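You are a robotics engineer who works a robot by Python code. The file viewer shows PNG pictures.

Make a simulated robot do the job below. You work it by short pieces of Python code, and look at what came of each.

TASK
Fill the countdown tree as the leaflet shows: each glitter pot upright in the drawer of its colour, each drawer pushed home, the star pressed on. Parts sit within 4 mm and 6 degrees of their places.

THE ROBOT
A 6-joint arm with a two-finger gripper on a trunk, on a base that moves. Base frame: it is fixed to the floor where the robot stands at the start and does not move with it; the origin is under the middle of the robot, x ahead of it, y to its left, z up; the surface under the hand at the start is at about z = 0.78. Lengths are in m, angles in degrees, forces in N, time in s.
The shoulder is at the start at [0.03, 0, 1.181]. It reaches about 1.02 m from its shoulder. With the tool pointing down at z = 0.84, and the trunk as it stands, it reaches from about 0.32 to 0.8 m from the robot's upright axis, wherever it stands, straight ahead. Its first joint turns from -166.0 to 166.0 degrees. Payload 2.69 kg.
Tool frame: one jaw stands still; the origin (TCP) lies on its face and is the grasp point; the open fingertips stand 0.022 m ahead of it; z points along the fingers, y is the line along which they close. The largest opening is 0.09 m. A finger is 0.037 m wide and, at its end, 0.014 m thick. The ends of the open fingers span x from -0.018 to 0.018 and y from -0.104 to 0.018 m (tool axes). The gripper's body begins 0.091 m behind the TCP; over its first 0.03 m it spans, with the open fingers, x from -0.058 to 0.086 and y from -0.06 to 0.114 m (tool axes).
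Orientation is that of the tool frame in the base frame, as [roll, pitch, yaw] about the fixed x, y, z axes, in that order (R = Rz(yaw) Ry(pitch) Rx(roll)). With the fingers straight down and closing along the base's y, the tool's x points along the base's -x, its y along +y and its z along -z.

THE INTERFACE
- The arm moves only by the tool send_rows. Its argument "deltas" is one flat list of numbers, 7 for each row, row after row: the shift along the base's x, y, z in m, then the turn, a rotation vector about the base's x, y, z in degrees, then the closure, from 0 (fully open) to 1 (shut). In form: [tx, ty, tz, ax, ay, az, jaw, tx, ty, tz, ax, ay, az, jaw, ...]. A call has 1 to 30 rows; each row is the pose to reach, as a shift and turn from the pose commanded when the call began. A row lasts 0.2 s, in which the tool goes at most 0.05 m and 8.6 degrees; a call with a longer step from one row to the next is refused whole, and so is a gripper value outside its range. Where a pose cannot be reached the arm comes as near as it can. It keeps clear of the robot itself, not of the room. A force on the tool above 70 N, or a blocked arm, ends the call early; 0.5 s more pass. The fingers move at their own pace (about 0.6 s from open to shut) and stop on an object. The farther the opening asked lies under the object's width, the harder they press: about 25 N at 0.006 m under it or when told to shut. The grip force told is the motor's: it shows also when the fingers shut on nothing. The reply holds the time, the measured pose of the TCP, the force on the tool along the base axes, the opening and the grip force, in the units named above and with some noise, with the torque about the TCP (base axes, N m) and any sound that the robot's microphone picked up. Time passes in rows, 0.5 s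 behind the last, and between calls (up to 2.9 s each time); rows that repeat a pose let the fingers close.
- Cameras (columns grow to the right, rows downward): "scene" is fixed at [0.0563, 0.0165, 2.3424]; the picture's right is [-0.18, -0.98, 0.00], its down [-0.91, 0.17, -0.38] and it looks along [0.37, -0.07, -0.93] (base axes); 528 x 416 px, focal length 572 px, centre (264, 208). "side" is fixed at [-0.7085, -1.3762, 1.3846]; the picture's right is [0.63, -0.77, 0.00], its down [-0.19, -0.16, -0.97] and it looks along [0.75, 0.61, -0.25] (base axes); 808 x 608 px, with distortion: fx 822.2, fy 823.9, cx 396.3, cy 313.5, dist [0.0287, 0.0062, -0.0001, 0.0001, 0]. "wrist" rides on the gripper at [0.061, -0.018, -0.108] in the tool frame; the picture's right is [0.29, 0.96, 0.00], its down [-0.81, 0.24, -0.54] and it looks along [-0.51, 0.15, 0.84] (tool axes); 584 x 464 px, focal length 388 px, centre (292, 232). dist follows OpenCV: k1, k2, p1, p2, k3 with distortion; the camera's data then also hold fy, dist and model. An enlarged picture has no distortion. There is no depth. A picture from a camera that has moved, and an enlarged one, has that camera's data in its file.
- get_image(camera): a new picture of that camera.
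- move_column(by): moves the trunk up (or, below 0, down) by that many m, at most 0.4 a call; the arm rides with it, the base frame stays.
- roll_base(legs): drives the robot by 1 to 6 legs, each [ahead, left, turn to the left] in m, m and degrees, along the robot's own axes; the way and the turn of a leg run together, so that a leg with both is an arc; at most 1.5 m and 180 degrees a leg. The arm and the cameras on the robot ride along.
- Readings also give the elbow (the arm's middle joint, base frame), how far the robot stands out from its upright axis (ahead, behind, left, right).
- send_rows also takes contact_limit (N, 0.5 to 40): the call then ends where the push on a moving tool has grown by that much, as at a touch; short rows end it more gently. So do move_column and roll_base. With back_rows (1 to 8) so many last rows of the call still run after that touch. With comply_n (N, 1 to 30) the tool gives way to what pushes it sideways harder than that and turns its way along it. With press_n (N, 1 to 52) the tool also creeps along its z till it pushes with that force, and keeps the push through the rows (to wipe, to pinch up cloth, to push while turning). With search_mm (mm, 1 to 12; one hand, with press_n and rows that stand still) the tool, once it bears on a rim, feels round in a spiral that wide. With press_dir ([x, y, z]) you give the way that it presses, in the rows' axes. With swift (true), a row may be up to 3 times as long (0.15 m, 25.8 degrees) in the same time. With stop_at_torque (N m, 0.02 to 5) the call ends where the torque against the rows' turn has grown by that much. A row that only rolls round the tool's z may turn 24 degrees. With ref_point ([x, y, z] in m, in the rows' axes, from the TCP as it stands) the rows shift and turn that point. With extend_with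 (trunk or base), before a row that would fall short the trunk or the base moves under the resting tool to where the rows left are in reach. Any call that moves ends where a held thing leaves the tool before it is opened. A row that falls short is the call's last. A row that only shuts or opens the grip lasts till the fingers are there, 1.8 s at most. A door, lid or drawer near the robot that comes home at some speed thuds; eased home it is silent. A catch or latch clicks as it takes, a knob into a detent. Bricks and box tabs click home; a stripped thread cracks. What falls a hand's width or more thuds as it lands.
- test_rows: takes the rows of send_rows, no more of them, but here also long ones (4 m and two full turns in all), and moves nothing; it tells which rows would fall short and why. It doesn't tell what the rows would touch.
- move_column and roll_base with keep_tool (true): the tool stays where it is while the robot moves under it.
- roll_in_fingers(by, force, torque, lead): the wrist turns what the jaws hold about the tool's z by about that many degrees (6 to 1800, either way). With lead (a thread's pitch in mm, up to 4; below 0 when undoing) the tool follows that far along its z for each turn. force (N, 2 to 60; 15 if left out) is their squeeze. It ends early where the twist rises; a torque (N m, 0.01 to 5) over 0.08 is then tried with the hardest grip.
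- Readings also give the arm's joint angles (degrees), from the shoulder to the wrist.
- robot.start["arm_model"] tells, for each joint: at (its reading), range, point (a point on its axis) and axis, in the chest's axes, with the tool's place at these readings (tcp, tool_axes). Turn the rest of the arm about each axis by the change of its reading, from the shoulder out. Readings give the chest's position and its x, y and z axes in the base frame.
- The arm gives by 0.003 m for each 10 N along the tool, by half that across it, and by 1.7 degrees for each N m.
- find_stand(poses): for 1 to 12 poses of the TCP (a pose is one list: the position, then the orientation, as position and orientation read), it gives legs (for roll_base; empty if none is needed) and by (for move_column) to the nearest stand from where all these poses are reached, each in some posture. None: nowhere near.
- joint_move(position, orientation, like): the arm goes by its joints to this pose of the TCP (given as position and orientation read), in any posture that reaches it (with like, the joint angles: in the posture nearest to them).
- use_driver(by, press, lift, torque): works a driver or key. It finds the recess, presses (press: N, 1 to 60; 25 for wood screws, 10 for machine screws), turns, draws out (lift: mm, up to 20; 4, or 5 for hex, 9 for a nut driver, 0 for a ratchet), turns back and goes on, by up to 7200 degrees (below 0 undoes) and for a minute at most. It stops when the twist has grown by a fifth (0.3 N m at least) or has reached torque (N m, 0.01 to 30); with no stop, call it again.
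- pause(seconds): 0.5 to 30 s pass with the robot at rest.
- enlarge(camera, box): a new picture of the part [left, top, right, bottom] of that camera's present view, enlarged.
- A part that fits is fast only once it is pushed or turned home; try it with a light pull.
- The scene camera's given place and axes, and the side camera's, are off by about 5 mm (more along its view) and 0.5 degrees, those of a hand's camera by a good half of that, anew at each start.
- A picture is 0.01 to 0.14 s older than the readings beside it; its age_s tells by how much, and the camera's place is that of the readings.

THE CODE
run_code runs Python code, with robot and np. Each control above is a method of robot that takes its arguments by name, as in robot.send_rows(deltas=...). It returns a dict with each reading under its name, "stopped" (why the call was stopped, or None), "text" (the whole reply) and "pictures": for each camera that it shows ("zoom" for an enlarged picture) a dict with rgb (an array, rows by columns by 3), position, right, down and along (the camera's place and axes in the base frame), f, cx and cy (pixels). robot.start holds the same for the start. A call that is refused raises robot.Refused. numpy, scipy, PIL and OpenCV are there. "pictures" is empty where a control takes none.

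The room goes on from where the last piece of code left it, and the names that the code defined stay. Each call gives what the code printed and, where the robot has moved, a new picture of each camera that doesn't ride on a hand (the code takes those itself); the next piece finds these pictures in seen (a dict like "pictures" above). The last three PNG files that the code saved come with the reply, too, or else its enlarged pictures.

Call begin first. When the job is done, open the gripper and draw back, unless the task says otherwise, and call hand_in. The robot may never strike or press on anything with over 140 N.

Request:
begin()

```text
The code runs in /workdir/runs/start0.
clock: 0.0
position: [0.4804, 0.0828, 1.121]
orientation: [-180.0, -0.2, 180.0]
force: [0.0, 0.0, 0.0]
moment: [0.0, -0.02, 0.01]
finger_gap: 0.09
grasp_force: 0.1
joint angles: [-10.5, 14.4, 0.0, 114.6, 0.0, 51.0, 10.5]
elbow: [0.1672, 0.0246, 1.5664]
trunk travel left (down, up): [-0.25, 0.29]
robot x, y, heading: [0.0038, -0.0014, -0.0]
stands out: [0.551, 0.27, 0.27, 0.27]
chest position: [0.0018, 0.0016, 1.1804]
chest axes: [[1.0, 0.0, -0.0024], [0.0, 1.0, -0.0004], [0.0024, 0.0004, 1.0]]
at 0 s; pictures: scene, side
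```

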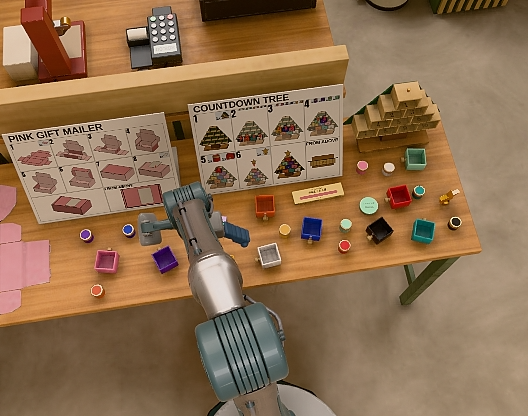

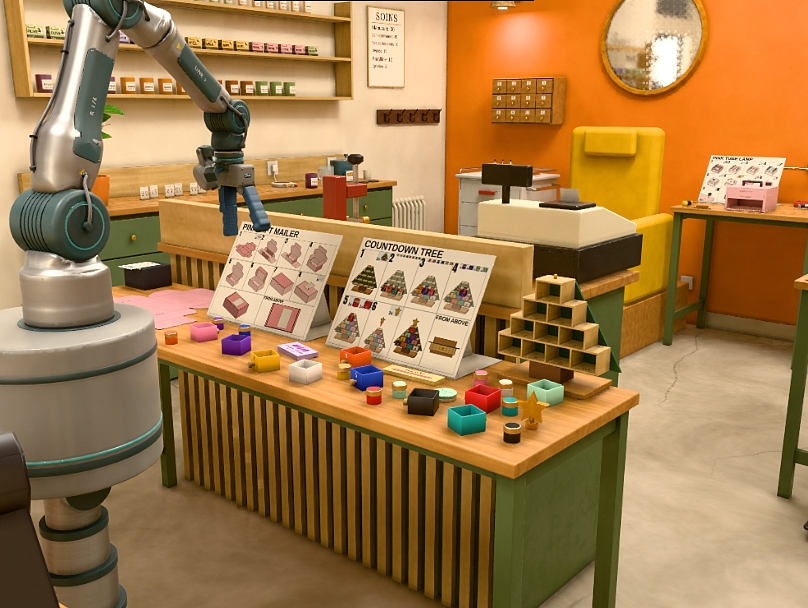

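```python
import json
print({k:v for k,v in robot.start.items() if k not in ('pictures','text')})
from PIL import Image
def save(p,name):
    Image.fromarray(np.asarray(p['rgb']).astype(np.uint8)).save(name)
r=robot.enlarge(camera='scene',box=[180,80,355,205]); save(r['pictures']['zoom'],'a.png')
print({k:v for k,v in r['pictures']['zoom'].items() if k!='rgb'}, r['pictures']['zoom']['rgb'].shape)
r=robot.enlarge(camera='side',box=[320,230,510,385]); save(r['pictures']['zoom'],'b.png')
r=robot.enlarge(camera='side',box=[470,260,650,420]); save(r['pictures']['zoom'],'c.png')
```

```text
{'stopped': None, 'clock': 0.0, 'position': [0.4804, 0.0828, 1.121], 'orientation': [-180.0, -0.2, 180.0], 'force': [0.0, 0.0, 0.0], 'moment': [0.0, -0.02, 0.01], 'finger_gap': 0.09, 'grasp_force': 0.1, 'joint angles': [-10.5, 14.4, 0.0, 114.6, 0.0, 51.0, 10.5], 'elbow': [0.1672, 0.0246, 1.5664], 'trunk travel left (down, up)': [-0.25, 0.29], 'robot x, y, heading': [0.0038, -0.0014, -0.0], 'stands out': [0.551, 0.27, 0.27, 0.27], 'chest position': [0.0018, 0.0016, 1.1804], 'chest axes': [[1.0, 0.0, -0.0024], [0.0, 1.0, -0.0004], [0.0024, 0.0004, 1.0]], 'arm_model': {'at': [-10.46, 14.39, 0.0, 114.55, -0.03, 50.99, 10.47], 'range': [[-164.0, 164.0], [-84.0, 118.0], [0.0, 0.0], [2.0, 147.0], [-164.0, 164.0], [-115.0, 115.0], [-172.0, 172.0]], 'point': [[0.0276, -0.0004, -0.1724], [0.0271, -0.0004, 0.0007], [0.0566, 0.005, 0.1187], [0.163, 0.0247, 0.3841], [0.2792, 0.0461, 0.3399], [0.4743, 0.0821, 0.1803], [0.4746, 0.0821, 0.1103]], 'axis': [[0.0024, 0.0004, -1.0], [-0.1815, 0.9834, -0.0001], [0.0, 0.0, 0.0], [-0.1815, 0.9834, -0.0001], [0.7664, 0.1414, -0.6266], [-0.1818, 0.9833, -0.0004], [0.0037, 0.0002, -1.0]], 'slides': [False, False, False, False, False, False, False], 'tcp': [0.4752,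 0.0822, -0.0577], 'tool_axes': [[-1.0, -0.0001, -0.0037], [-0.0001, 1.0, 0.0002], [0.0037, 0.0002, -1.0]]}}
{'position': array([0.0563, 0.0165, 2.3424]), 'right': array([-0.1809, -0.9835,  0.    ]), 'down': array([-0.9115,  0.1677, -0.3756]), 'along': array([ 0.3694, -0.068 , -0.9268]), 'f': 1724.2, 'cx': 253.4, 'cy': 405.6, 'age_s': 0.026} (416, 528, 3)
at 0 s; pictures: a.png, b.png, c.png
```

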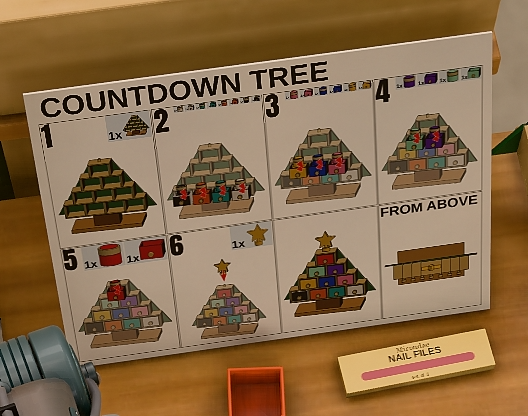

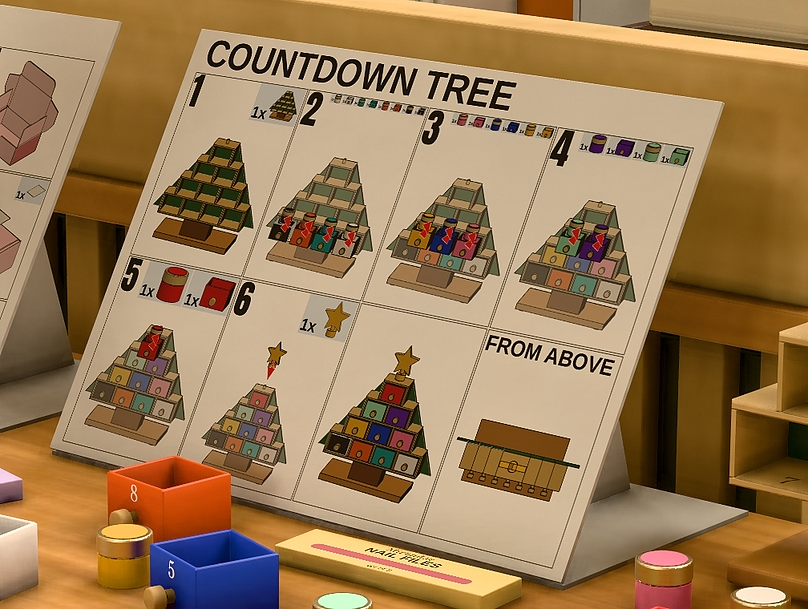

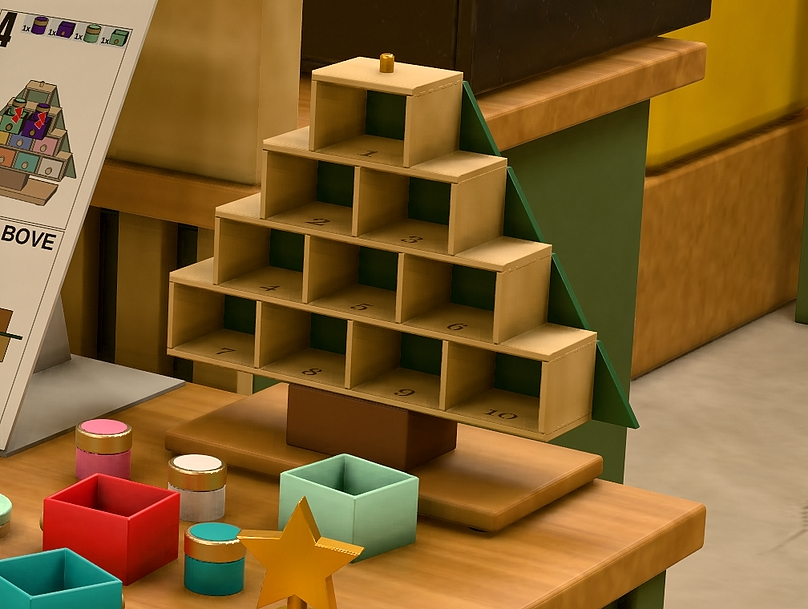

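```python
r=robot.enlarge(camera='side',box=[335,245,425,315]); save(r['pictures']['zoom'],'a.png')
r=robot.enlarge(camera='side',box=[405,245,500,315]); save(r['pictures']['zoom'],'b.png')
r=robot.enlarge(camera='side',box=[365,305,470,375]); save(r['pictures']['zoom'],'c.png')
```

```text
at 0 s; pictures: a.png, b.png, c.png
```

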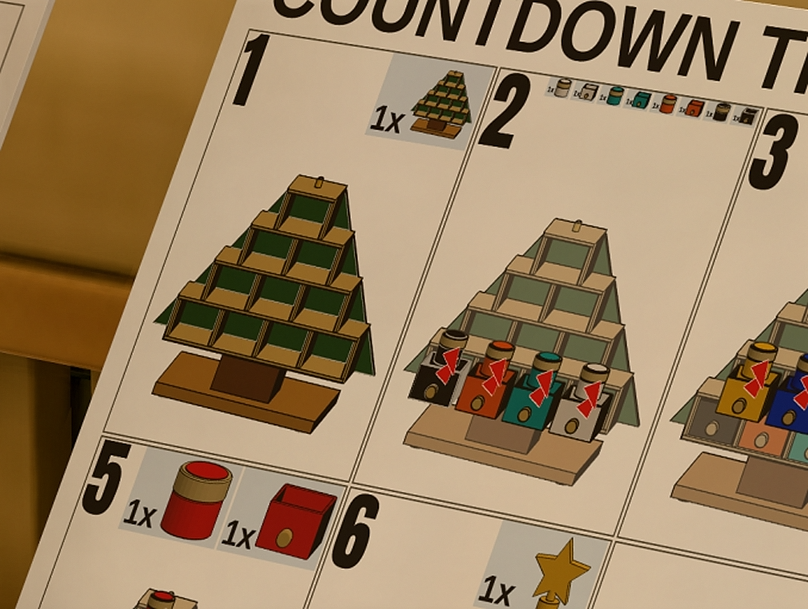

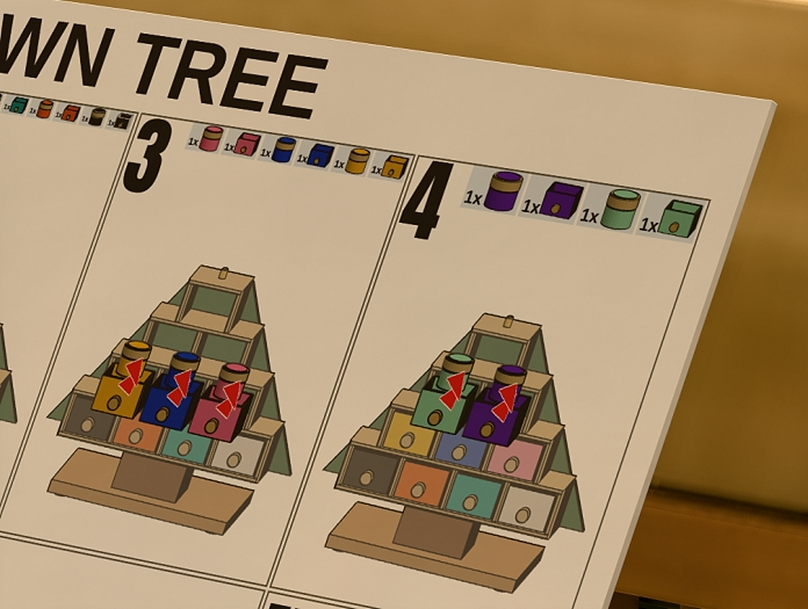

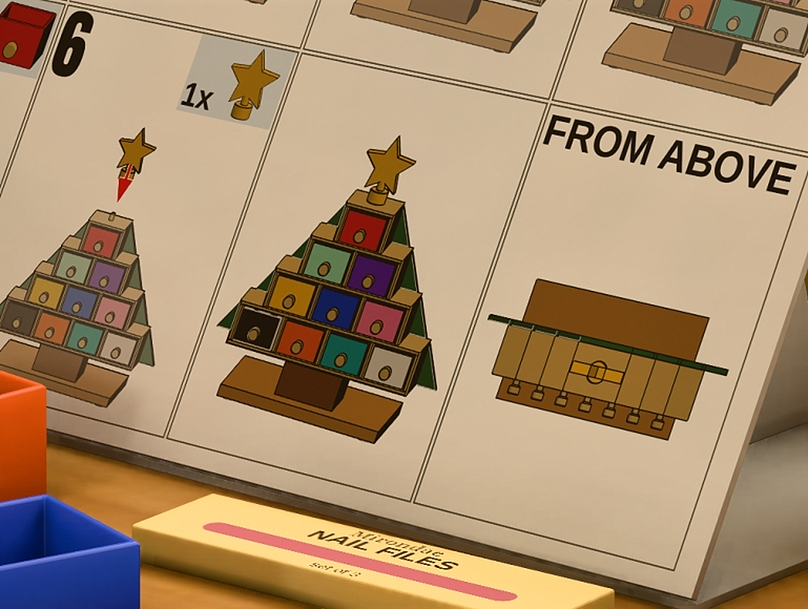

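```python
r=robot.enlarge(camera='scene',box=[330,75,490,265]); save(r['pictures']['zoom'],'a.png')
r=robot.enlarge(camera='side',box=[150,290,390,420]); save(r['pictures']['zoom'],'b.png')
r=robot.enlarge(camera='side',box=[340,340,600,470]); save(r['pictures']['zoom'],'c.png')
```

```text
at 0 s; pictures: a.png, b.png, c.png
```

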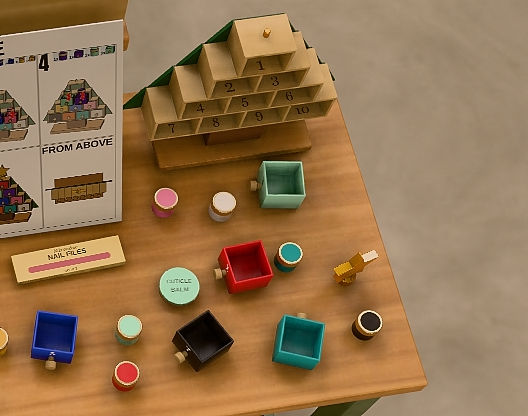

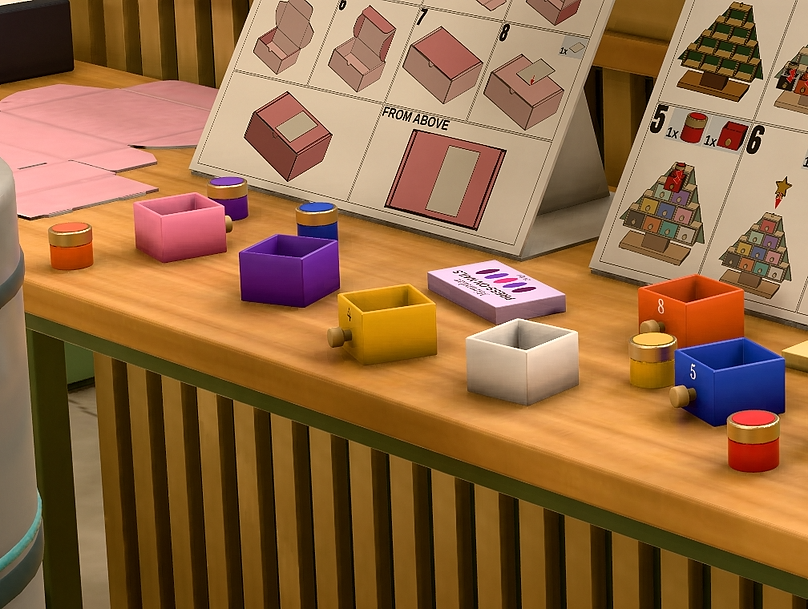

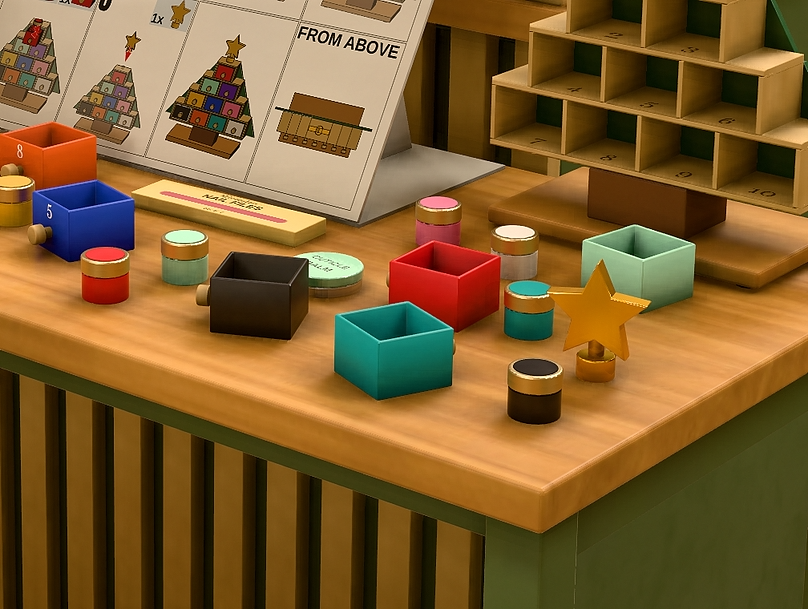

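```python
import time, cv2
from scipy.spatial.transform import Rotation as Rot
np.set_printoptions(precision=4,suppress=True,linewidth=160)
def ray(p,u,v):
    if 'dist' in p and p['dist'] is not None:
        K=np.array([[p['f'],0,p['cx']],[0,p.get('fy',p['f']),p['cy']],[0,0,1]])
        x,y=cv2.undistortPoints(np.array([[[u,v]]],float),K,np.array(p['dist'],float))[0,0]
    else:
        x=(u-p['cx'])/p['f']; y=(v-p['cy'])/p['f']
    d=np.array(p['along'])+x*np.array(p['right'])+y*np.array(p['down'])
    return np.array(p['position'],float), d/np.linalg.norm(d)
def onz(p,u,v,z):
    o,d=ray(p,u,v); return o+d*(z-o[2])/d[2]
def tri(obs):
    A=np.zeros((3,3));b=np.zeros(3);rs=[]
    for p,u,v in obs:
        o,d=ray(p,u,v);M=np.eye(3)-np.outer(d,d);A+=M;b+=M@o;rs.append((o,M))
    X=np.linalg.solve(A,b)
    return X,[round(float(np.linalg.norm(M@(X-o))),4) for o,M in rs]
def proj(p,X):
    X=np.atleast_2d(X)-np.array(p['position'])
    z=X@np.array(p['along']);x=X@np.array(p['right'])/z;y=X@np.array(p['down'])/z
    return np.stack([p['cx']+p['f']*x,p['cy']+p['f']*y],-1)
S0=robot.start['pictures']
sc=S0['scene'];sd=S0['side']
print({k:v for k,v in sd.items() if k!='rgb'})
print('peg',tri([(sc,408.5,90),(sd,556,274)]))
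print('table corner',tri([(sc,482,252),(sd,514,466)]))
print('black pot top',tri([(sc,455.5,222),(sd,512,426)]))
print('red pot top',tri([(sc,344.5,245.5),(sd,374,389)]))
print('orange pot top',tri([(sc,97,290),(sd,171,332)]))
r=robot.get_image(camera='wrist'); save(r['pictures']['wrist'],'a.png')
print({k:v for k,v in r['pictures']['wrist'].items() if k!='rgb'})
r=robot.enlarge(camera='side',box=[160,100,330,245]); save(r['pictures']['zoom'],'b.png')
r=robot.enlarge(camera='scene',box=[120,170,270,270]); save(r['pictures']['zoom'],'c.png')
```

```text
{'position': array([-0.7085, -1.3762,  1.3846]), 'right': array([ 0.6341, -0.7733,  0.    ]), 'down': array([-0.19  , -0.1558, -0.9693]), 'along': array([ 0.7496,  0.6146, -0.2457]), 'f': 822.2, 'cx': 396.3, 'cy': 313.5, 'fy': 823.9, 'dist': array([ 0.0287,  0.0062, -0.0001,  0.0001,  0.    ]), 'model': 'radial', 'age_s': 0.03}
peg (array([ 0.8545, -0.5335,  1.027 ]), [0.0065, 0.0065])
table corner (array([ 0.4379, -0.6937,  0.7754]), [0.0056, 0.0056])
black pot top (array([ 0.5299, -0.6333,  0.8055]), [0.0044, 0.0044])
red pot top (array([ 0.5192, -0.3028,  0.8067]), [0.0053, 0.0053])
orange pot top (array([0.5164, 0.3944, 0.8093]), [0.0052, 0.0052])
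{'position': array([0.4202, 0.0646, 1.2271]), 'right': array([-0.2867,  0.958 ,  0.0003]), 'down': array([0.8095, 0.2422, 0.5349]), 'along': array([ 0.5124,  0.1536, -0.8449]), 'f': 387.8, 'cx': 292.0, 'cy': 232.0, 'age_s': 0.045}
at 0 s; pictures: a.png, b.png, c.png
```

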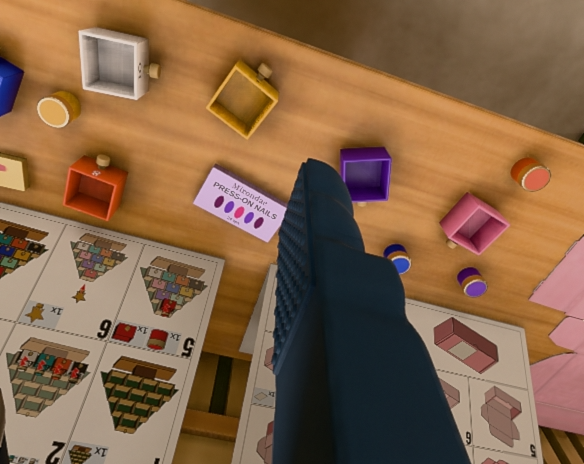

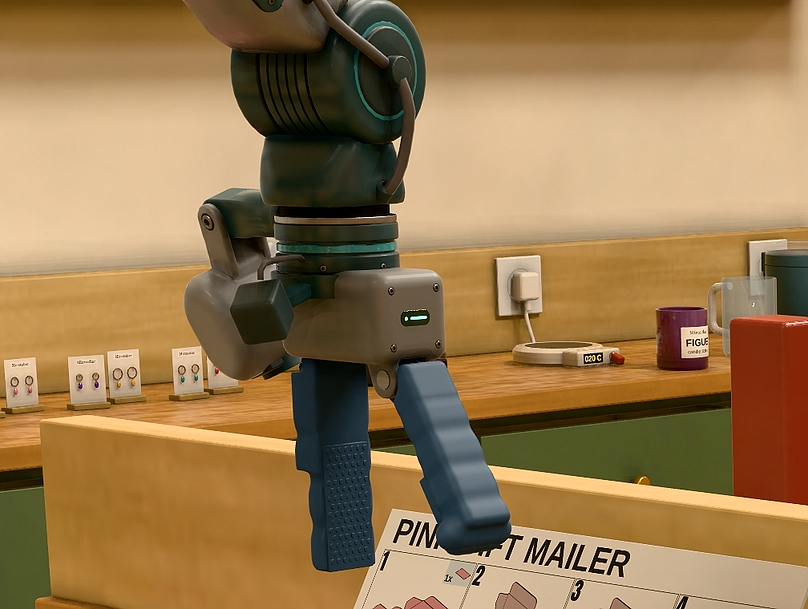

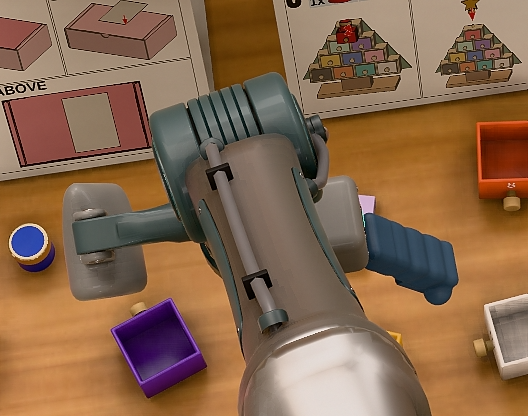

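```python
ST=dict(robot.start); JAW=0.0
def upd(r):
    global ST
    if 'position' in r: ST=r
    return r
def P(): return np.array(ST['position'],float)
def RR(): return Rot.from_euler('xyz',ST['orientation'],degrees=True)
def brief(r=None):
    r=r or ST
    return f"t={r['clock']} p={r['position']} o={r['orientation']} F={r['force']} M={r['moment']} gap={r['finger_gap']} gf={r['grasp_force']} stop={r['stopped']}"
RDOWN=Rot.from_euler('xyz',[180,0,180],degrees=True)
def Rz(a): return Rot.from_euler('z',a,degrees=True)
def Ry(a): return Rot.from_euler('y',a,degrees=True)
def Rx(a): return Rot.from_euler('x',a,degrees=True)
def mkrows(dp,dr,jaw,step,astep,ease=True,hold=0):
    n=max(1,int(np.ceil(max(np.linalg.norm(dp)/step,np.linalg.norm(dr)/astep))))
    if ease and n>2:
        n=int(np.ceil(n*1.3)); s=np.arange(1,n+1)/n
        # trapezoid profile
        a=0.22; v=1/(1-a)
        s=np.where(s<a,v*s*s/(2*a),np.where(s>1-a,1-v*(1-s)**2/(2*a),v*(s-a/2)))
    else: s=np.arange(1,n+1)/n
    s=list(s)+[1.0]*hold
    return [np.r_[dp*k,dr*k,jaw] for k in s]
def send(rows,**kw):
    r=robot.send_rows(deltas=[float(x) for row in rows for x in row],**kw)
    return upd(r)
def move(pos=None,R=None,jaw=None,step=0.04,astep=7.5,hold=0,ease=True,v=False,**kw):
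    global JAW
    if jaw is not None: JAW=jaw
    pos=P() if pos is None else np.array(pos,float)
    R=RR() if R is None else R
    dp=pos-P(); dr=(R*RR().inv()).as_rotvec(degrees=True)
    rows=mkrows(dp,dr,JAW,step,astep,ease,hold)
    base_p=np.zeros(3);base_r=Rot.identity()
    while rows:
        ch=rows[:30];rows=rows[30:]
        out=[np.r_[q[:3]-base_p,(Rot.from_rotvec(q[3:6],degrees=True)*base_r.inv()).as_rotvec(degrees=True),q[6]] for q in ch]
        r=send(out,**kw)
        if r['stopped']: print('STOP:',r['stopped']); break
        base_p=ch[-1][:3];base_r=Rot.from_rotvec(ch[-1][3:6],degrees=True)
    if v: print(brief())
    return r
def grip(j,n=2):
    global JAW
    JAW=j
    return send([np.r_[np.zeros(6),j]]*n)
def test(pos,R):
    dp=np.array(pos)-P(); dr=(R*RR().inv()).as_rotvec(degrees=True)
    n=6
    rows=[np.r_[dp*k/n,dr*k/n,JAW] for k in range(1,n+1)]
    return robot.test_rows(deltas=[float(x) for row in rows for x in row])['text']
def zoom(cam,box,name=None):
    p=robot.enlarge(camera=cam,box=[int(round(b)) for b in box])['pictures']['zoom']
    if name: save(p,name)
    return p
def img(cam,name=None):
    p=robot.get_image(camera=cam)['pictures'][cam]
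    if name: save(p,name)
    return p
r=move([0.48,0.0,1.12],Rz(40)*RDOWN,v=True)
print(r['text'])
c=proj(sd,P())[0]
ims=[];JP={}
for j in [0,0.35,0.65,1.0]:
    r=grip(j); print(brief())
    p=zoom('side',[c[0]-75,c[1]-85,c[0]+75,c[1]+28]); JP[j]=p; ims.append(p['rgb'])
Image.fromarray(np.vstack([np.hstack(ims[:2]),np.hstack(ims[2:])])).save('a.png')
img('wrist','b.png');
```

```text
t=2.9 p=[0.4795, 0.0005, 1.1214] o=[179.9, 0.1, -140.3] F=[-0.7, -0.4, 0.3] M=[-0.03, 0.0, 0.0] gap=0.09 gf=0.1 stop=None
clock: 2.9
position: [0.4795, 0.0005, 1.1214]
orientation: [179.9, 0.1, -140.3]
force: [-0.7, -0.4, 0.3]
moment: [-0.03, 0.0, 0.0]
finger_gap: 0.09
grasp_force: 0.1
joint angles: [0.1, 13.2, 0.0, 116.1, 0.2, 50.5, -39.9]
elbow: [0.1612, -0.0003, 1.568]
joints allow a turn about the tool's z of: [210.0, -130.0]
trunk travel left (down, up): [-0.25, 0.29]
robot x, y, heading: [0.0038, -0.0014, -0.0]
stands out: [0.561, 0.27, 0.27, 0.27]
chest position: [0.0017, 0.0013, 1.1804]
chest axes: [[1.0, 0.0, -0.0024], [0.0, 1.0, -0.0001], [0.0024, 0.0001, 1.0]]
t=3.3 p=[0.4795, 0.0002, 1.1215] o=[179.9, 0.1, -140.3] F=[0.4, 0.0, 0.9] M=[0.01, -0.01, 0.01] gap=0.09 gf=0.1 stop=None
t=4.3 p=[0.4797, 0.0004, 1.1213] o=[179.8, 0.0, -139.7] F=[-0.4, -0.9, -0.1] M=[-0.04, -0.02, -0.01] gap=0.0589 gf=0.0 stop=None
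t=5.3 p=[0.4789, -0.0004, 1.1218] o=[-179.7, 0.3, -139.8] F=[-0.3, 0.8, -0.1] M=[0.0, 0.01, 0.01] gap=0.0316 gf=0.1 stop=None
t=6.1 p=[0.4791, -0.0002, 1.1217] o=[-179.8, 0.2, -139.8] F=[-0.6, -0.4, -0.1] M=[0.0, 0.0, -0.05] gap=0.0 gf=19.3 stop=None
at 6 s; pictures: scene, side, a.png, b.png
```

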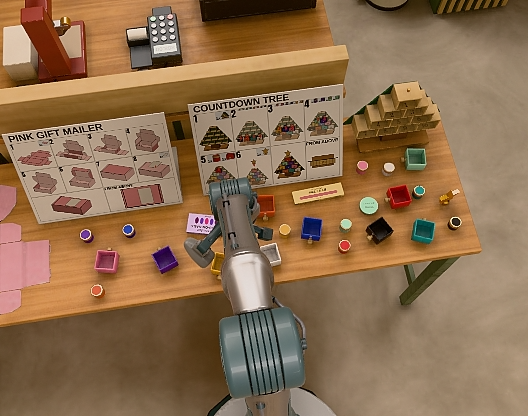

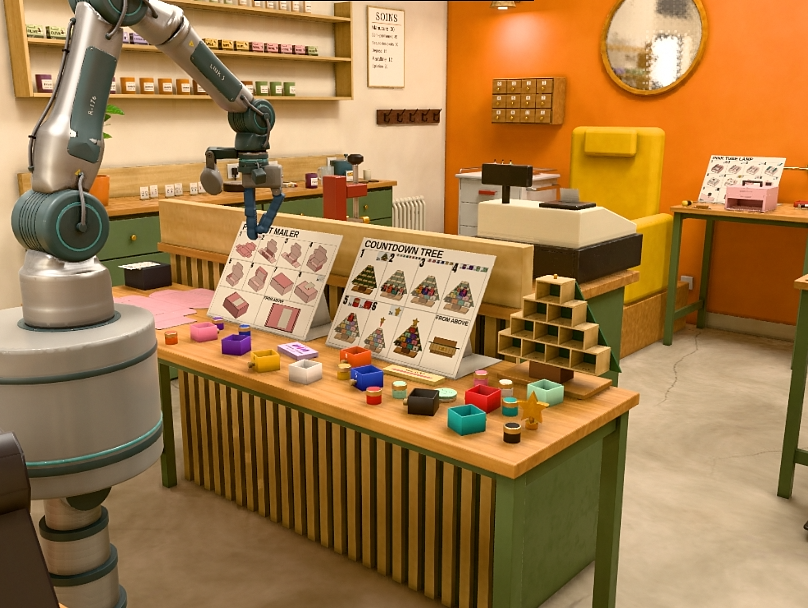

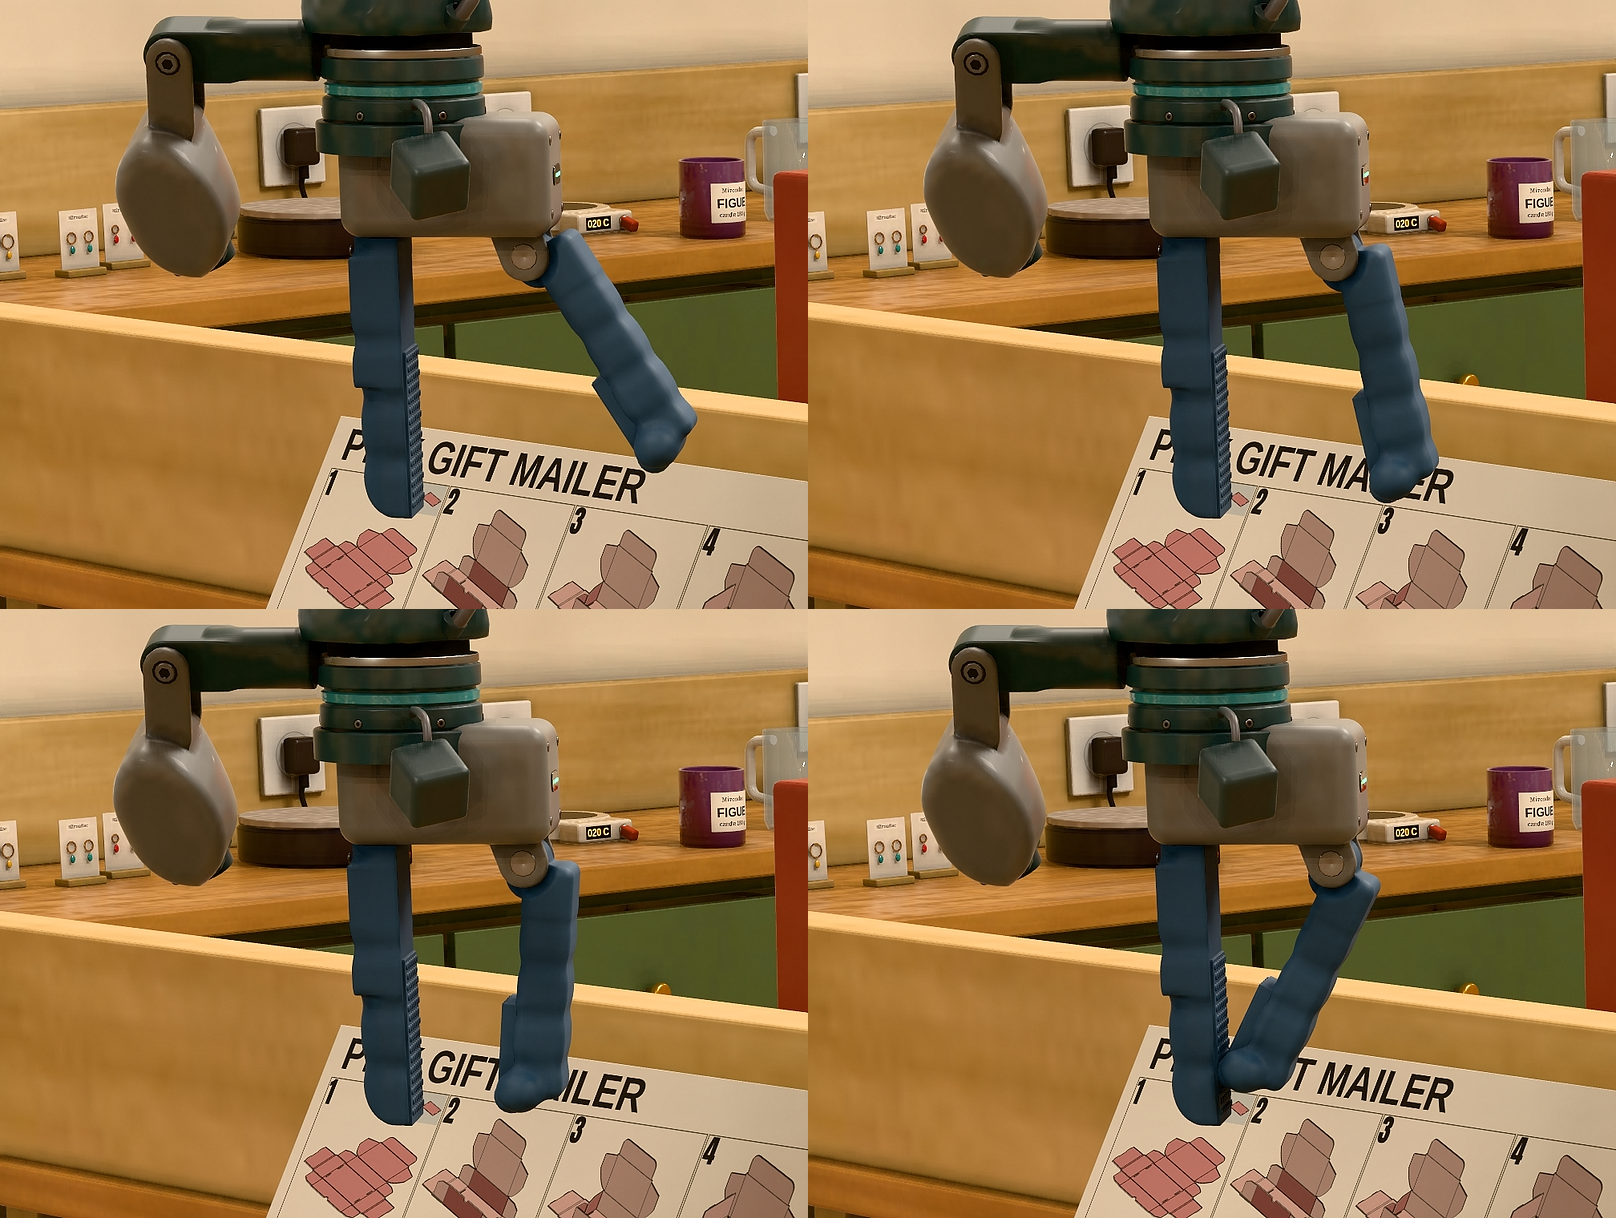

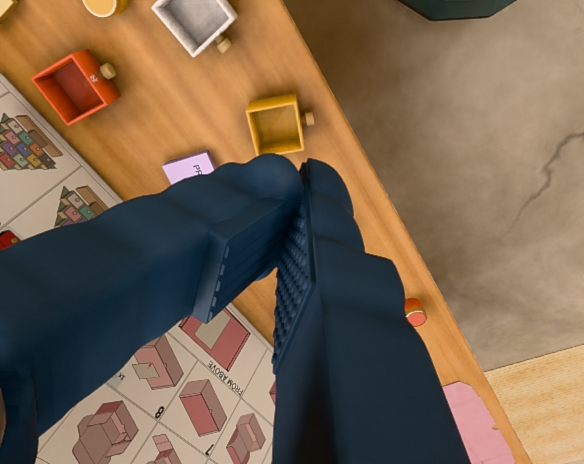

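```python
print('leaflet TL',tri([(sc,188,104),(sd,364,237)]))
print('leaflet TR',tri([(sc,343,89),(sd,496,255)]))
print('leaflet BR',tri([(sc,342,173),(sd,455,378)]))
print('leaflet BL',tri([(sc,207,194),(sd,326,344)]))
print('mailer TR',tri([(sc,164,112),(sd,342,235)]))
print('table far corner',onz(sd,639,395,0.777))
D={'white':(270,255),'teal':(424,230),'orange':(265,205),'black':(380,229),'pink':(107,260),'blue':(312,228),'yellow':(222,264),'purple':(165,260),'mint':(416,158),'red':(400,195)}
for k,(u,v) in D.items(): print('drawer',k,onz(sc,u,v,0.812))
Pp={'white':(389,167),'teal':(419,190),'orange':(97,290),'black':(455.5,222),'pink':(363,165),'blue':(128,229),'yellow':(285,230),'purple':(86,234),'mint':(346,223),'red':(344.5,245.5)}
for k,(u,v) in Pp.items(): print('pot',k,onz(sc,u,v,0.807))
grip(0)
move([0.52,-0.10,1.0],RDOWN,v=True)
p=img('wrist','a.png')
```

```text
leaflet TL (array([0.906 , 0.0629, 1.0438]), [0.0039, 0.0039])
leaflet TR (array([ 0.8833, -0.3577,  1.0428]), [0.0103, 0.0103])
leaflet BR (array([ 0.7491, -0.3516,  0.7824]), [0.0018, 0.0018])
leaflet BL (array([0.7532, 0.0594, 0.7856]), [0.0019, 0.0019])
mailer TR (array([0.892 , 0.1286, 1.0446]), [0.0033, 0.0033])
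table far corner [ 0.9248 -0.7147  0.777 ]
drawer white [ 0.5238 -0.0866  0.812 ]
drawer teal [ 0.5175 -0.5313  0.812 ]
drawer orange [ 0.675  -0.1003  0.812 ]
drawer black [ 0.5431 -0.4089  0.812 ]
drawer pink [0.5917 0.3628 0.812 ]
drawer blue [ 0.5811 -0.2192  0.812 ]
drawer yellow [0.5222 0.0494 0.812 ]
drawer purple [0.5624 0.2038 0.812 ]
drawer mint [ 0.7429 -0.5728  0.812 ]
drawer red [ 0.6348 -0.4933  0.812 ]
pot white [ 0.7307 -0.4871  0.807 ]
pot teal [ 0.642  -0.5541  0.807 ]
pot orange [0.5126 0.3977 0.807 ]
pot black [ 0.5262 -0.6289  0.807 ]
pot pink [ 0.7512 -0.4124  0.807 ]
pot blue [0.6749 0.2976 0.807 ]
pot yellow [ 0.5908 -0.1428  0.807 ]
pot purple [0.6814 0.4166 0.807 ]
pot mint [ 0.5801 -0.3191  0.807 ]
pot red [ 0.5148 -0.299   0.807 ]
t=9.4 p=[0.5198, -0.1006, 1.0002] o=[179.7, -0.2, 180.0] F=[-0.6, -0.3, -0.4] M=[-0.03, -0.01, -0.03] gap=0.0895 gf=0.0 stop=None
at 9 s; pictures: scene, side, a.png
```

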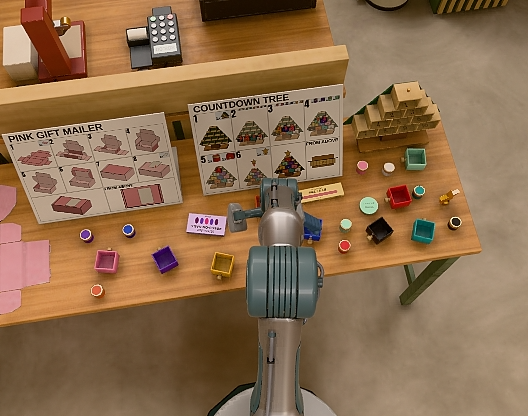

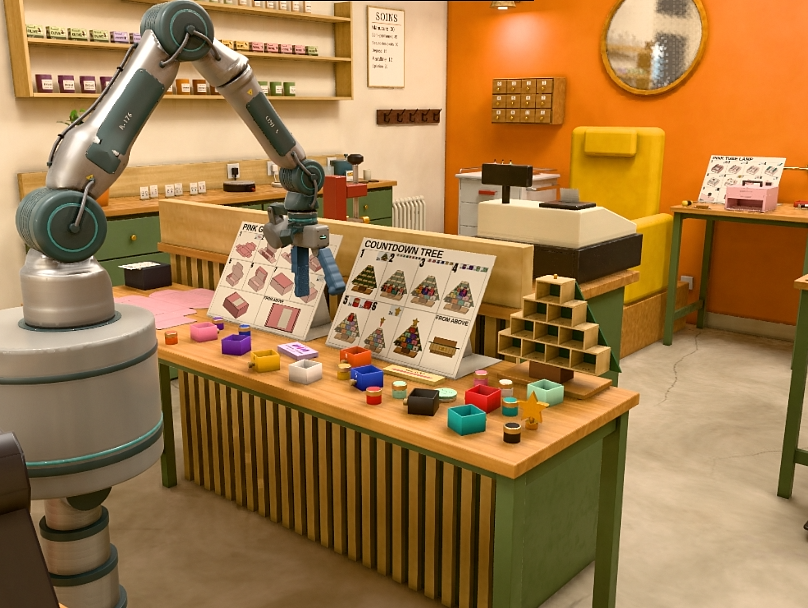

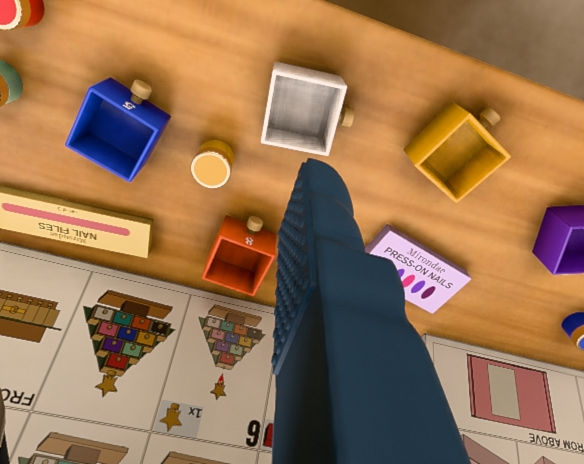

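```python
VIEWS=[]
def view(name=None):
    r=robot.get_image(camera='wrist'); p=r['pictures']['wrist']
    if 'position' in r: upd(r)
    p['tp']=P(); p['tR']=RR()
    if name: save(p,name)
    return p
r=robot.get_image(camera='wrist'); print(r.keys()); print(r['text'])
poses=[([0.52,-0.10,1.0],RDOWN),
([0.56,-0.10,0.92],RDOWN),
([0.56,-0.05,0.95],Rz(-45)*RDOWN),
([0.60,-0.02,0.95],Rz(-90)*RDOWN),
([0.60,-0.08,1.0],Rz(-60)*Ry(15)*RDOWN),
([0.60,-0.10,0.96],Ry(25)*RDOWN),
([0.56,-0.18,0.94],Rz(40)*RDOWN),
([0.58,-0.20,0.98],Rz(85)*RDOWN),
([0.56,-0.14,0.93],Rz(20)*Ry(-20)*RDOWN),
([0.52,-0.05,0.93],Rz(-10)*Ry(-10)*RDOWN),
]
for pos,R in poses:
    move(pos,R,hold=2); robot.pause(seconds=0.5); VIEWS.append(view()); print(brief())
def mosaic(ims,nc,name,scale=1.0):
    ims=[np.asarray(i).astype(np.uint8) for i in ims]
    while len(ims)%nc: ims.append(np.zeros_like(ims[0]))
    M=np.vstack([np.hstack(ims[i:i+nc]) for i in range(0,len(ims),nc)])
    if scale!=1: M=cv2.resize(M,None,fx=scale,fy=scale,interpolation=cv2.INTER_AREA)
    Image.fromarray(M).save(name)
mosaic([v['rgb'] for v in VIEWS],4,'a.png',0.75)
```

```text
dict_keys(['stopped', 'text', 'taken', 'pictures'])
taken
t=10.0 p=[0.5207, -0.0999, 0.9978] o=[-179.5, 0.1, 179.9] F=[0.0, -0.5, 0.8] M=[0.01, 0.0, 0.01] gap=0.0895 gf=0.0 stop=None
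t=12.1 p=[0.5611, -0.099, 0.9185] o=[179.8, 0.2, 180.0] F=[-0.2, 0.5, -0.3] M=[0.01, 0.0, -0.01] gap=0.0895 gf=0.0 stop=None
t=15.1 p=[0.558, -0.0494, 0.9523] o=[-179.8, -0.2, 135.0] F=[0.4, 0.8, -0.2] M=[0.0, 0.01, 0.01] gap=0.0895 gf=0.2 stop=None
t=18.1 p=[0.6002, -0.0201, 0.9495] o=[179.9, 0.3, 90.2] F=[1.0, -0.2, 0.5] M=[0.0, -0.01, 0.01] gap=0.0895 gf=0.0 stop=None
t=20.7 p=[0.6004, -0.0823, 1.0004] o=[179.7, -15.1, 119.4] F=[0.5, -0.1, 0.9] M=[0.0, 0.0, 0.02] gap=0.0895 gf=0.1 stop=None
t=24.0 p=[0.5996, -0.0975, 0.961] o=[-179.7, -25.2, -179.9] F=[-0.2, 0.1, -0.5] M=[-0.01, -0.01, 0.02] gap=0.0895 gf=0.0 stop=None
t=27.8 p=[0.56, -0.1815, 0.9386] o=[-179.9, 0.2, -139.9] F=[0.1, 0.6, -0.2] M=[0.03, 0.01, 0.04] gap=0.0895 gf=0.1 stop=None
t=30.4 p=[0.581, -0.1982, 0.98] o=[179.8, 0.2, -94.9] F=[0.5, 1.3, -0.2] M=[0.04, 0.03, -0.02] gap=0.0895 gf=0.1 stop=None
t=33.9 p=[0.5588, -0.1403, 0.9309] o=[-179.9, 19.8, -160.2] F=[0.4, -0.3, -0.3] M=[0.0, -0.03, 0.0] gap=0.0895 gf=0.0 stop=None
t=36.4 p=[0.521, -0.0518, 0.9307] o=[180.0, 10.1, 170.1] F=[0.1, 0.0, -0.1] M=[-0.04, 0.0, 0.0] gap=0.0895 gf=0.0 stop=None
at 37 s; pictures: scene, side, a.png
```

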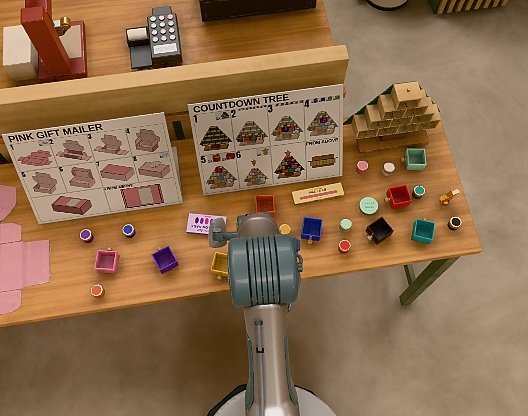

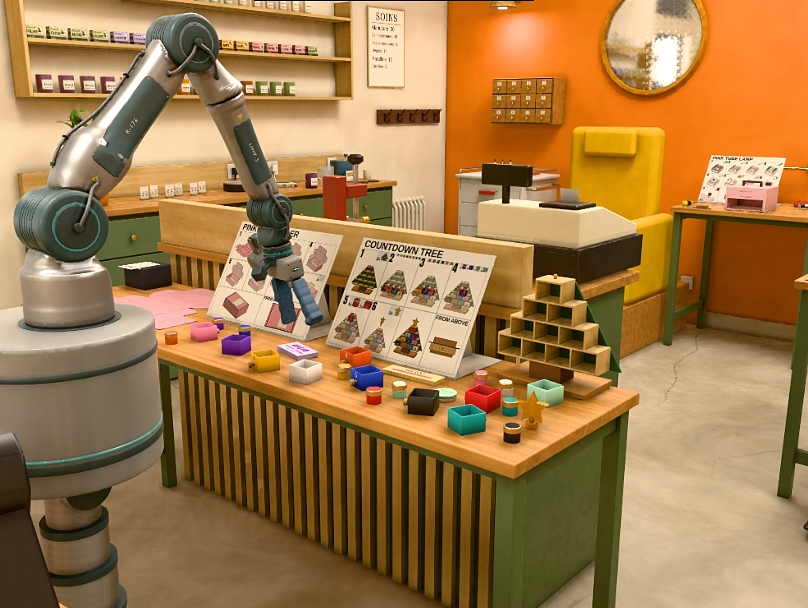

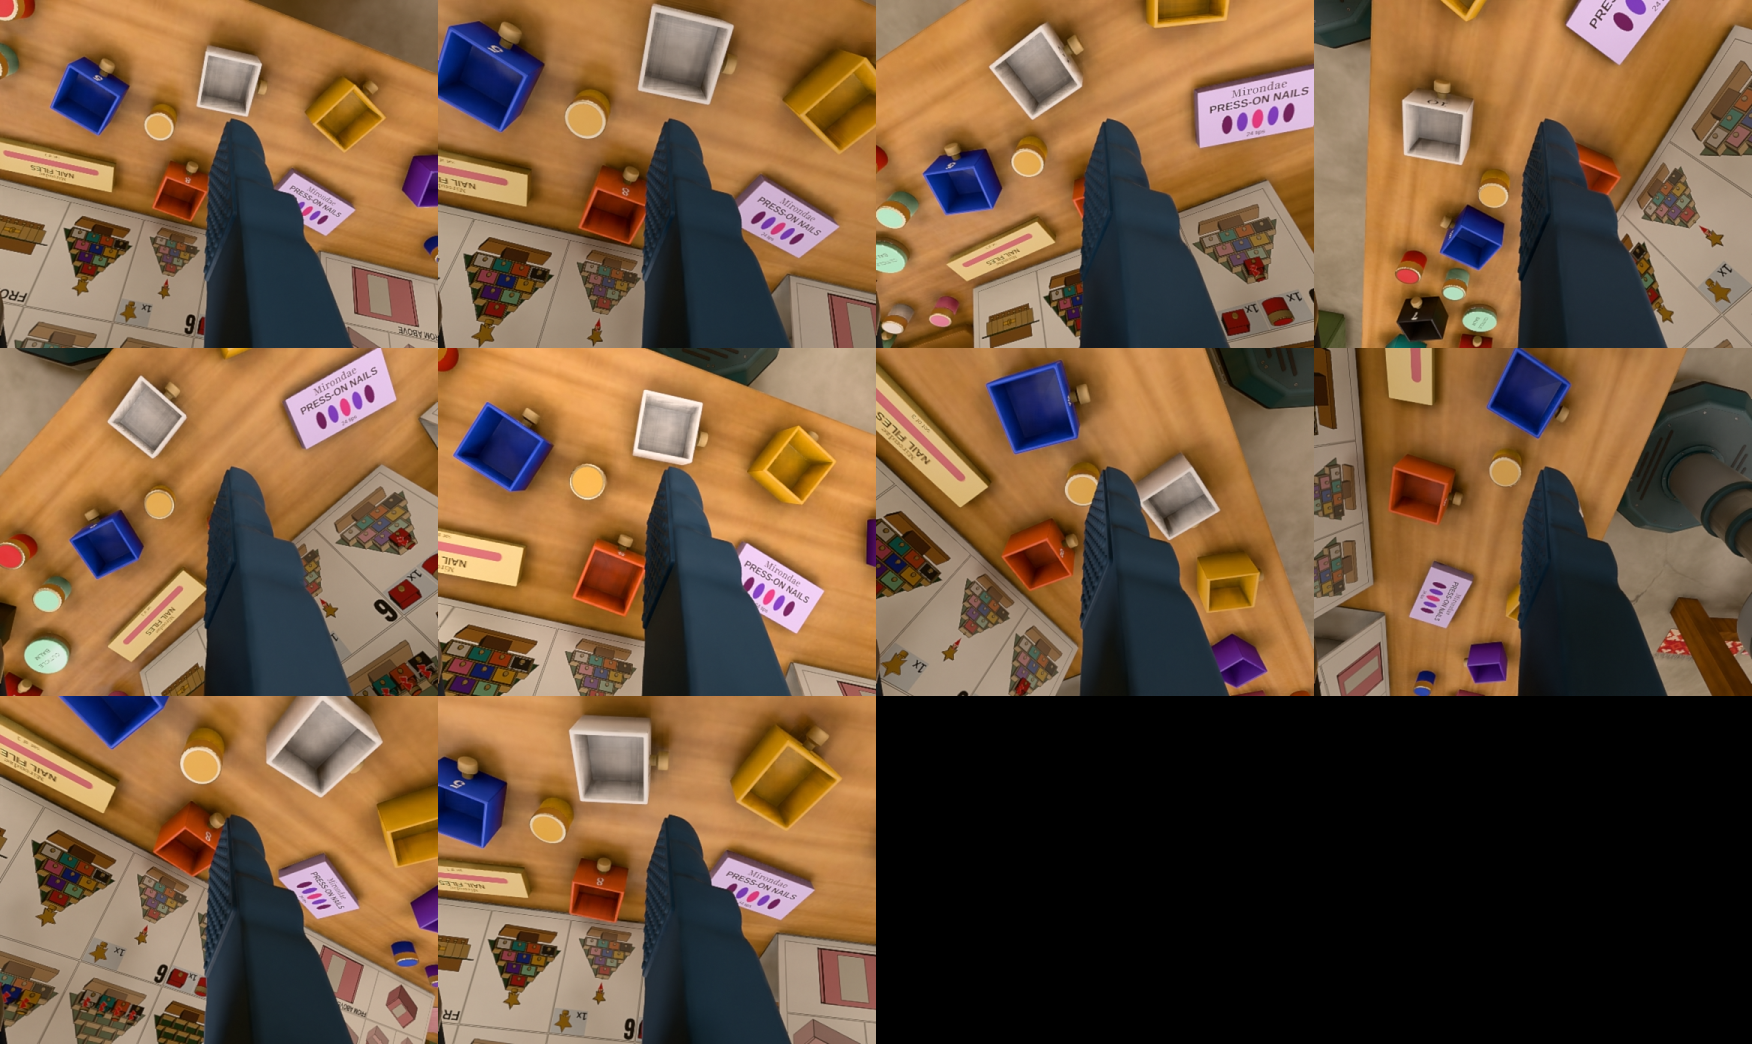

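```python
from scipy.optimize import least_squares
from scipy.sparse import lil_matrix
def camR(p): return np.stack([p['right'],p['down'],p['along']],1)
for v in VIEWS[:4]:
    print(v['tR'].inv().apply(v['position']-v['tp']), (v['tR'].inv().as_matrix()@camR(v)).round(4).tolist())
FM=np.full((464,584),255,np.uint8)
cv2.fillPoly(FM,[np.array([[300,150],[345,165],[372,245],[408,255],[412,315],[475,464],[268,464],[268,250]])],0)
sift=cv2.SIFT_create(contrastThreshold=0.02)
def feats(v):
    g=cv2.cvtColor(np.asarray(v['rgb']).astype(np.uint8),cv2.COLOR_RGB2GRAY)
    g=cv2.resize(g,None,fx=2,fy=2,interpolation=cv2.INTER_CUBIC)
    k,d=sift.detectAndCompute(g,cv2.resize(FM,None,fx=2,fy=2,interpolation=cv2.INTER_NEAREST))
    return np.array([((q.pt[0]+0.25)/2,(q.pt[1]+0.25)/2) for q in k]),d   # pixel centres at +0.5
FE=[feats(v) for v in VIEWS]
bf=cv2.BFMatcher()
pairs=[]
for i in range(len(VIEWS)):
    for j in range(i+1,len(VIEWS)):
        m=bf.knnMatch(FE[i][1],FE[j][1],k=2);n=0
        for a,b in m:
            if a.distance<0.7*b.distance:
                X,e=tri([(VIEWS[i],*FE[i][0][a.queryIdx]),(VIEWS[j],*FE[j][0][a.trainIdx])])
                if max(e)<0.004 and 0.74<X[2]<1.05: pairs.append((i,a.queryIdx,j,a.trainIdx));n+=1
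print(len(pairs))
par={}
def fnd(x):
    while par.setdefault(x,x)!=x: x=par[x]
    return x
for i,a,j,b in pairs: par[fnd((i,a))]=fnd((j,b))
tr={}
for x in list(par): tr.setdefault(fnd(x),[]).append(x)
tracks=[t for t in tr.values() if len(t)>=3 and len(set(i for i,_ in t))==len(t)]
print(len(tracks),np.bincount([i for t in tracks for i,_ in t]))
```

```text
[ 0.0602 -0.0175 -0.1083] [[0.289, -0.8081, -0.5135], [0.9573, 0.2418, 0.1581], [-0.0036, -0.5372, 0.8435]]
[ 0.0606 -0.0182 -0.1096] [[0.2867, -0.8097, -0.5121], [0.958, 0.2427, 0.1527], [0.0006, -0.5343, 0.8452]]
[ 0.0596 -0.0178 -0.1071] [[0.2884, -0.8081, -0.5134], [0.9575, 0.2429, 0.1558], [-0.0012, -0.5365, 0.8439]]
[ 0.0611 -0.0179 -0.1084] [[0.2868, -0.8096, -0.5123], [0.958, 0.2423, 0.1531], [0.0002, -0.5346, 0.845]]
5855
712 [377 380 232 196 258 314 259 111 297 368]
at 37 s; pictures: none, as the robot has not moved
```

```python
def BA(VIEWS,FE,tracks,sp=0.0003,sr=0.08):
    obs=[(ti,i,*FE[i][0][a]) for ti,t in enumerate(tracks) for i,a in t]
    obs=np.array(obs); ti=obs[:,0].astype(int); vi=obs[:,1].astype(int); uv=obs[:,2:]
    X0=np.array([tri([(VIEWS[i],*FE[i][0][a]) for i,a in t])[0] for t in tracks])
    Rc=np.array([Rot.from_matrix(camR(v)).as_matrix() for v in VIEWS]); Pc=np.array([v['position'] for v in VIEWS])
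    nv=len(VIEWS)
    def f(x):
        c=x[:7]; pv=x[7:7+6*nv].reshape(nv,6); X=x[7+6*nv:].reshape(-1,3)/1000
        R=Rc@Rot.from_rotvec(c[:3],degrees=True).as_matrix()@Rot.from_rotvec(pv[:,:3],degrees=True).as_matrix()
        T=Pc+Rc@(c[3:6]/1000)+pv[:,3:]/1000
        Y=np.einsum('nji,nj->ni',R[vi],X[ti]-T[vi])
        q=Y[:,:2]/Y[:,2:]*(387.8+c[6])+[292,232]
        return np.r_[((q-uv)/0.4).ravel(),(pv[:,:3]/sr).ravel(),(pv[:,3:]/1000/sp).ravel(),c[6]/0.2]
    x0=np.r_[np.zeros(7+6*nv),X0.ravel()*1000]
    m=len(f(x0)); S=lil_matrix((m,len(x0)),dtype=int)
    for n in range(len(obs)):
        S[2*n:2*n+2,:7]=1; S[2*n:2*n+2,7+6*vi[n]:13+6*vi[n]]=1; S[2*n:2*n+2,7+6*nv+3*ti[n]:10+6*nv+3*ti[n]]=1
    S[2*len(obs):,:7+6*nv]=1
    s=least_squares(f,x0,jac_sparsity=S,loss='soft_l1',x_scale='jac',max_nfev=60,tr_options={'atol':1e-10,'btol':1e-10})
    res=f(s.x)[:2*len(obs)].reshape(-1,2)*0.4
    return s,res,nv
t0=time.time()
s,res,nv=BA(VIEWS,FE,tracks)
print(time.time()-t0,s.nfev,s.status,'med px',np.median(np.linalg.norm(res,axis=1)))
print('corr',s.x[:7]); print(s.x[7:7+6*nv].reshape(nv,6))
XB=s.x[7+6*nv:].reshape(-1,3)/1000
print(np.histogram(XB[:,2],bins=np.arange(0.77,0.82,0.002)))
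```

```text
9.808324098587036 60 0 med px 0.19378671416716547
corr [ 0.0531  0.0121  0.0136  0.115  -0.075  -0.0256  0.216 ]
[[ 0.0192 -0.1471 -0.0821 -0.6916 -0.8821 -0.6046]
 [-0.0208  0.0113 -0.0426 -0.3213  0.2694  0.422 ]
 [-0.0217  0.0138  0.2214  0.2841 -0.3045  1.1801]
 [-0.1574  0.2002  0.3451  1.3663 -0.1825  0.3601]
 [ 0.097   0.1293  0.2287 -0.2798  0.911   0.8009]
 [ 0.1824  0.0837  0.0784 -1.5504  0.2893  1.0513]
 [-0.0016 -0.0962 -0.2211  0.772   0.0541 -0.3042]
 [ 0.3081 -0.0373 -0.0496  0.2565 -0.0924 -0.0347]
 [ 0.0624  0.0126 -0.1195  0.5685  0.6369  0.034 ]
 [ 0.0776  0.0175  0.0079  1.118  -0.4317 -0.4358]]
(array([  0,   0,   1,   0,   1,   0,   0,   3,   4,   2,   4,   1,   1,   7,  68, 139,  13,   6,   8,   8,   4,   8,  18,  22]), array([0.77 , 0.772, 0.774, 0.776, 0.778, 0.78 , 0.782, 0.784, 0.786, 0.788, 0.79 , 0.792, 0.794, 0.796, 0.798, 0.8  , 0.802, 0.804, 0.806, 0.808, 0.81 ,
       0.812, 0.814, 0.816, 0.818]))
at 37 s; pictures: none, as the robot has not moved
```

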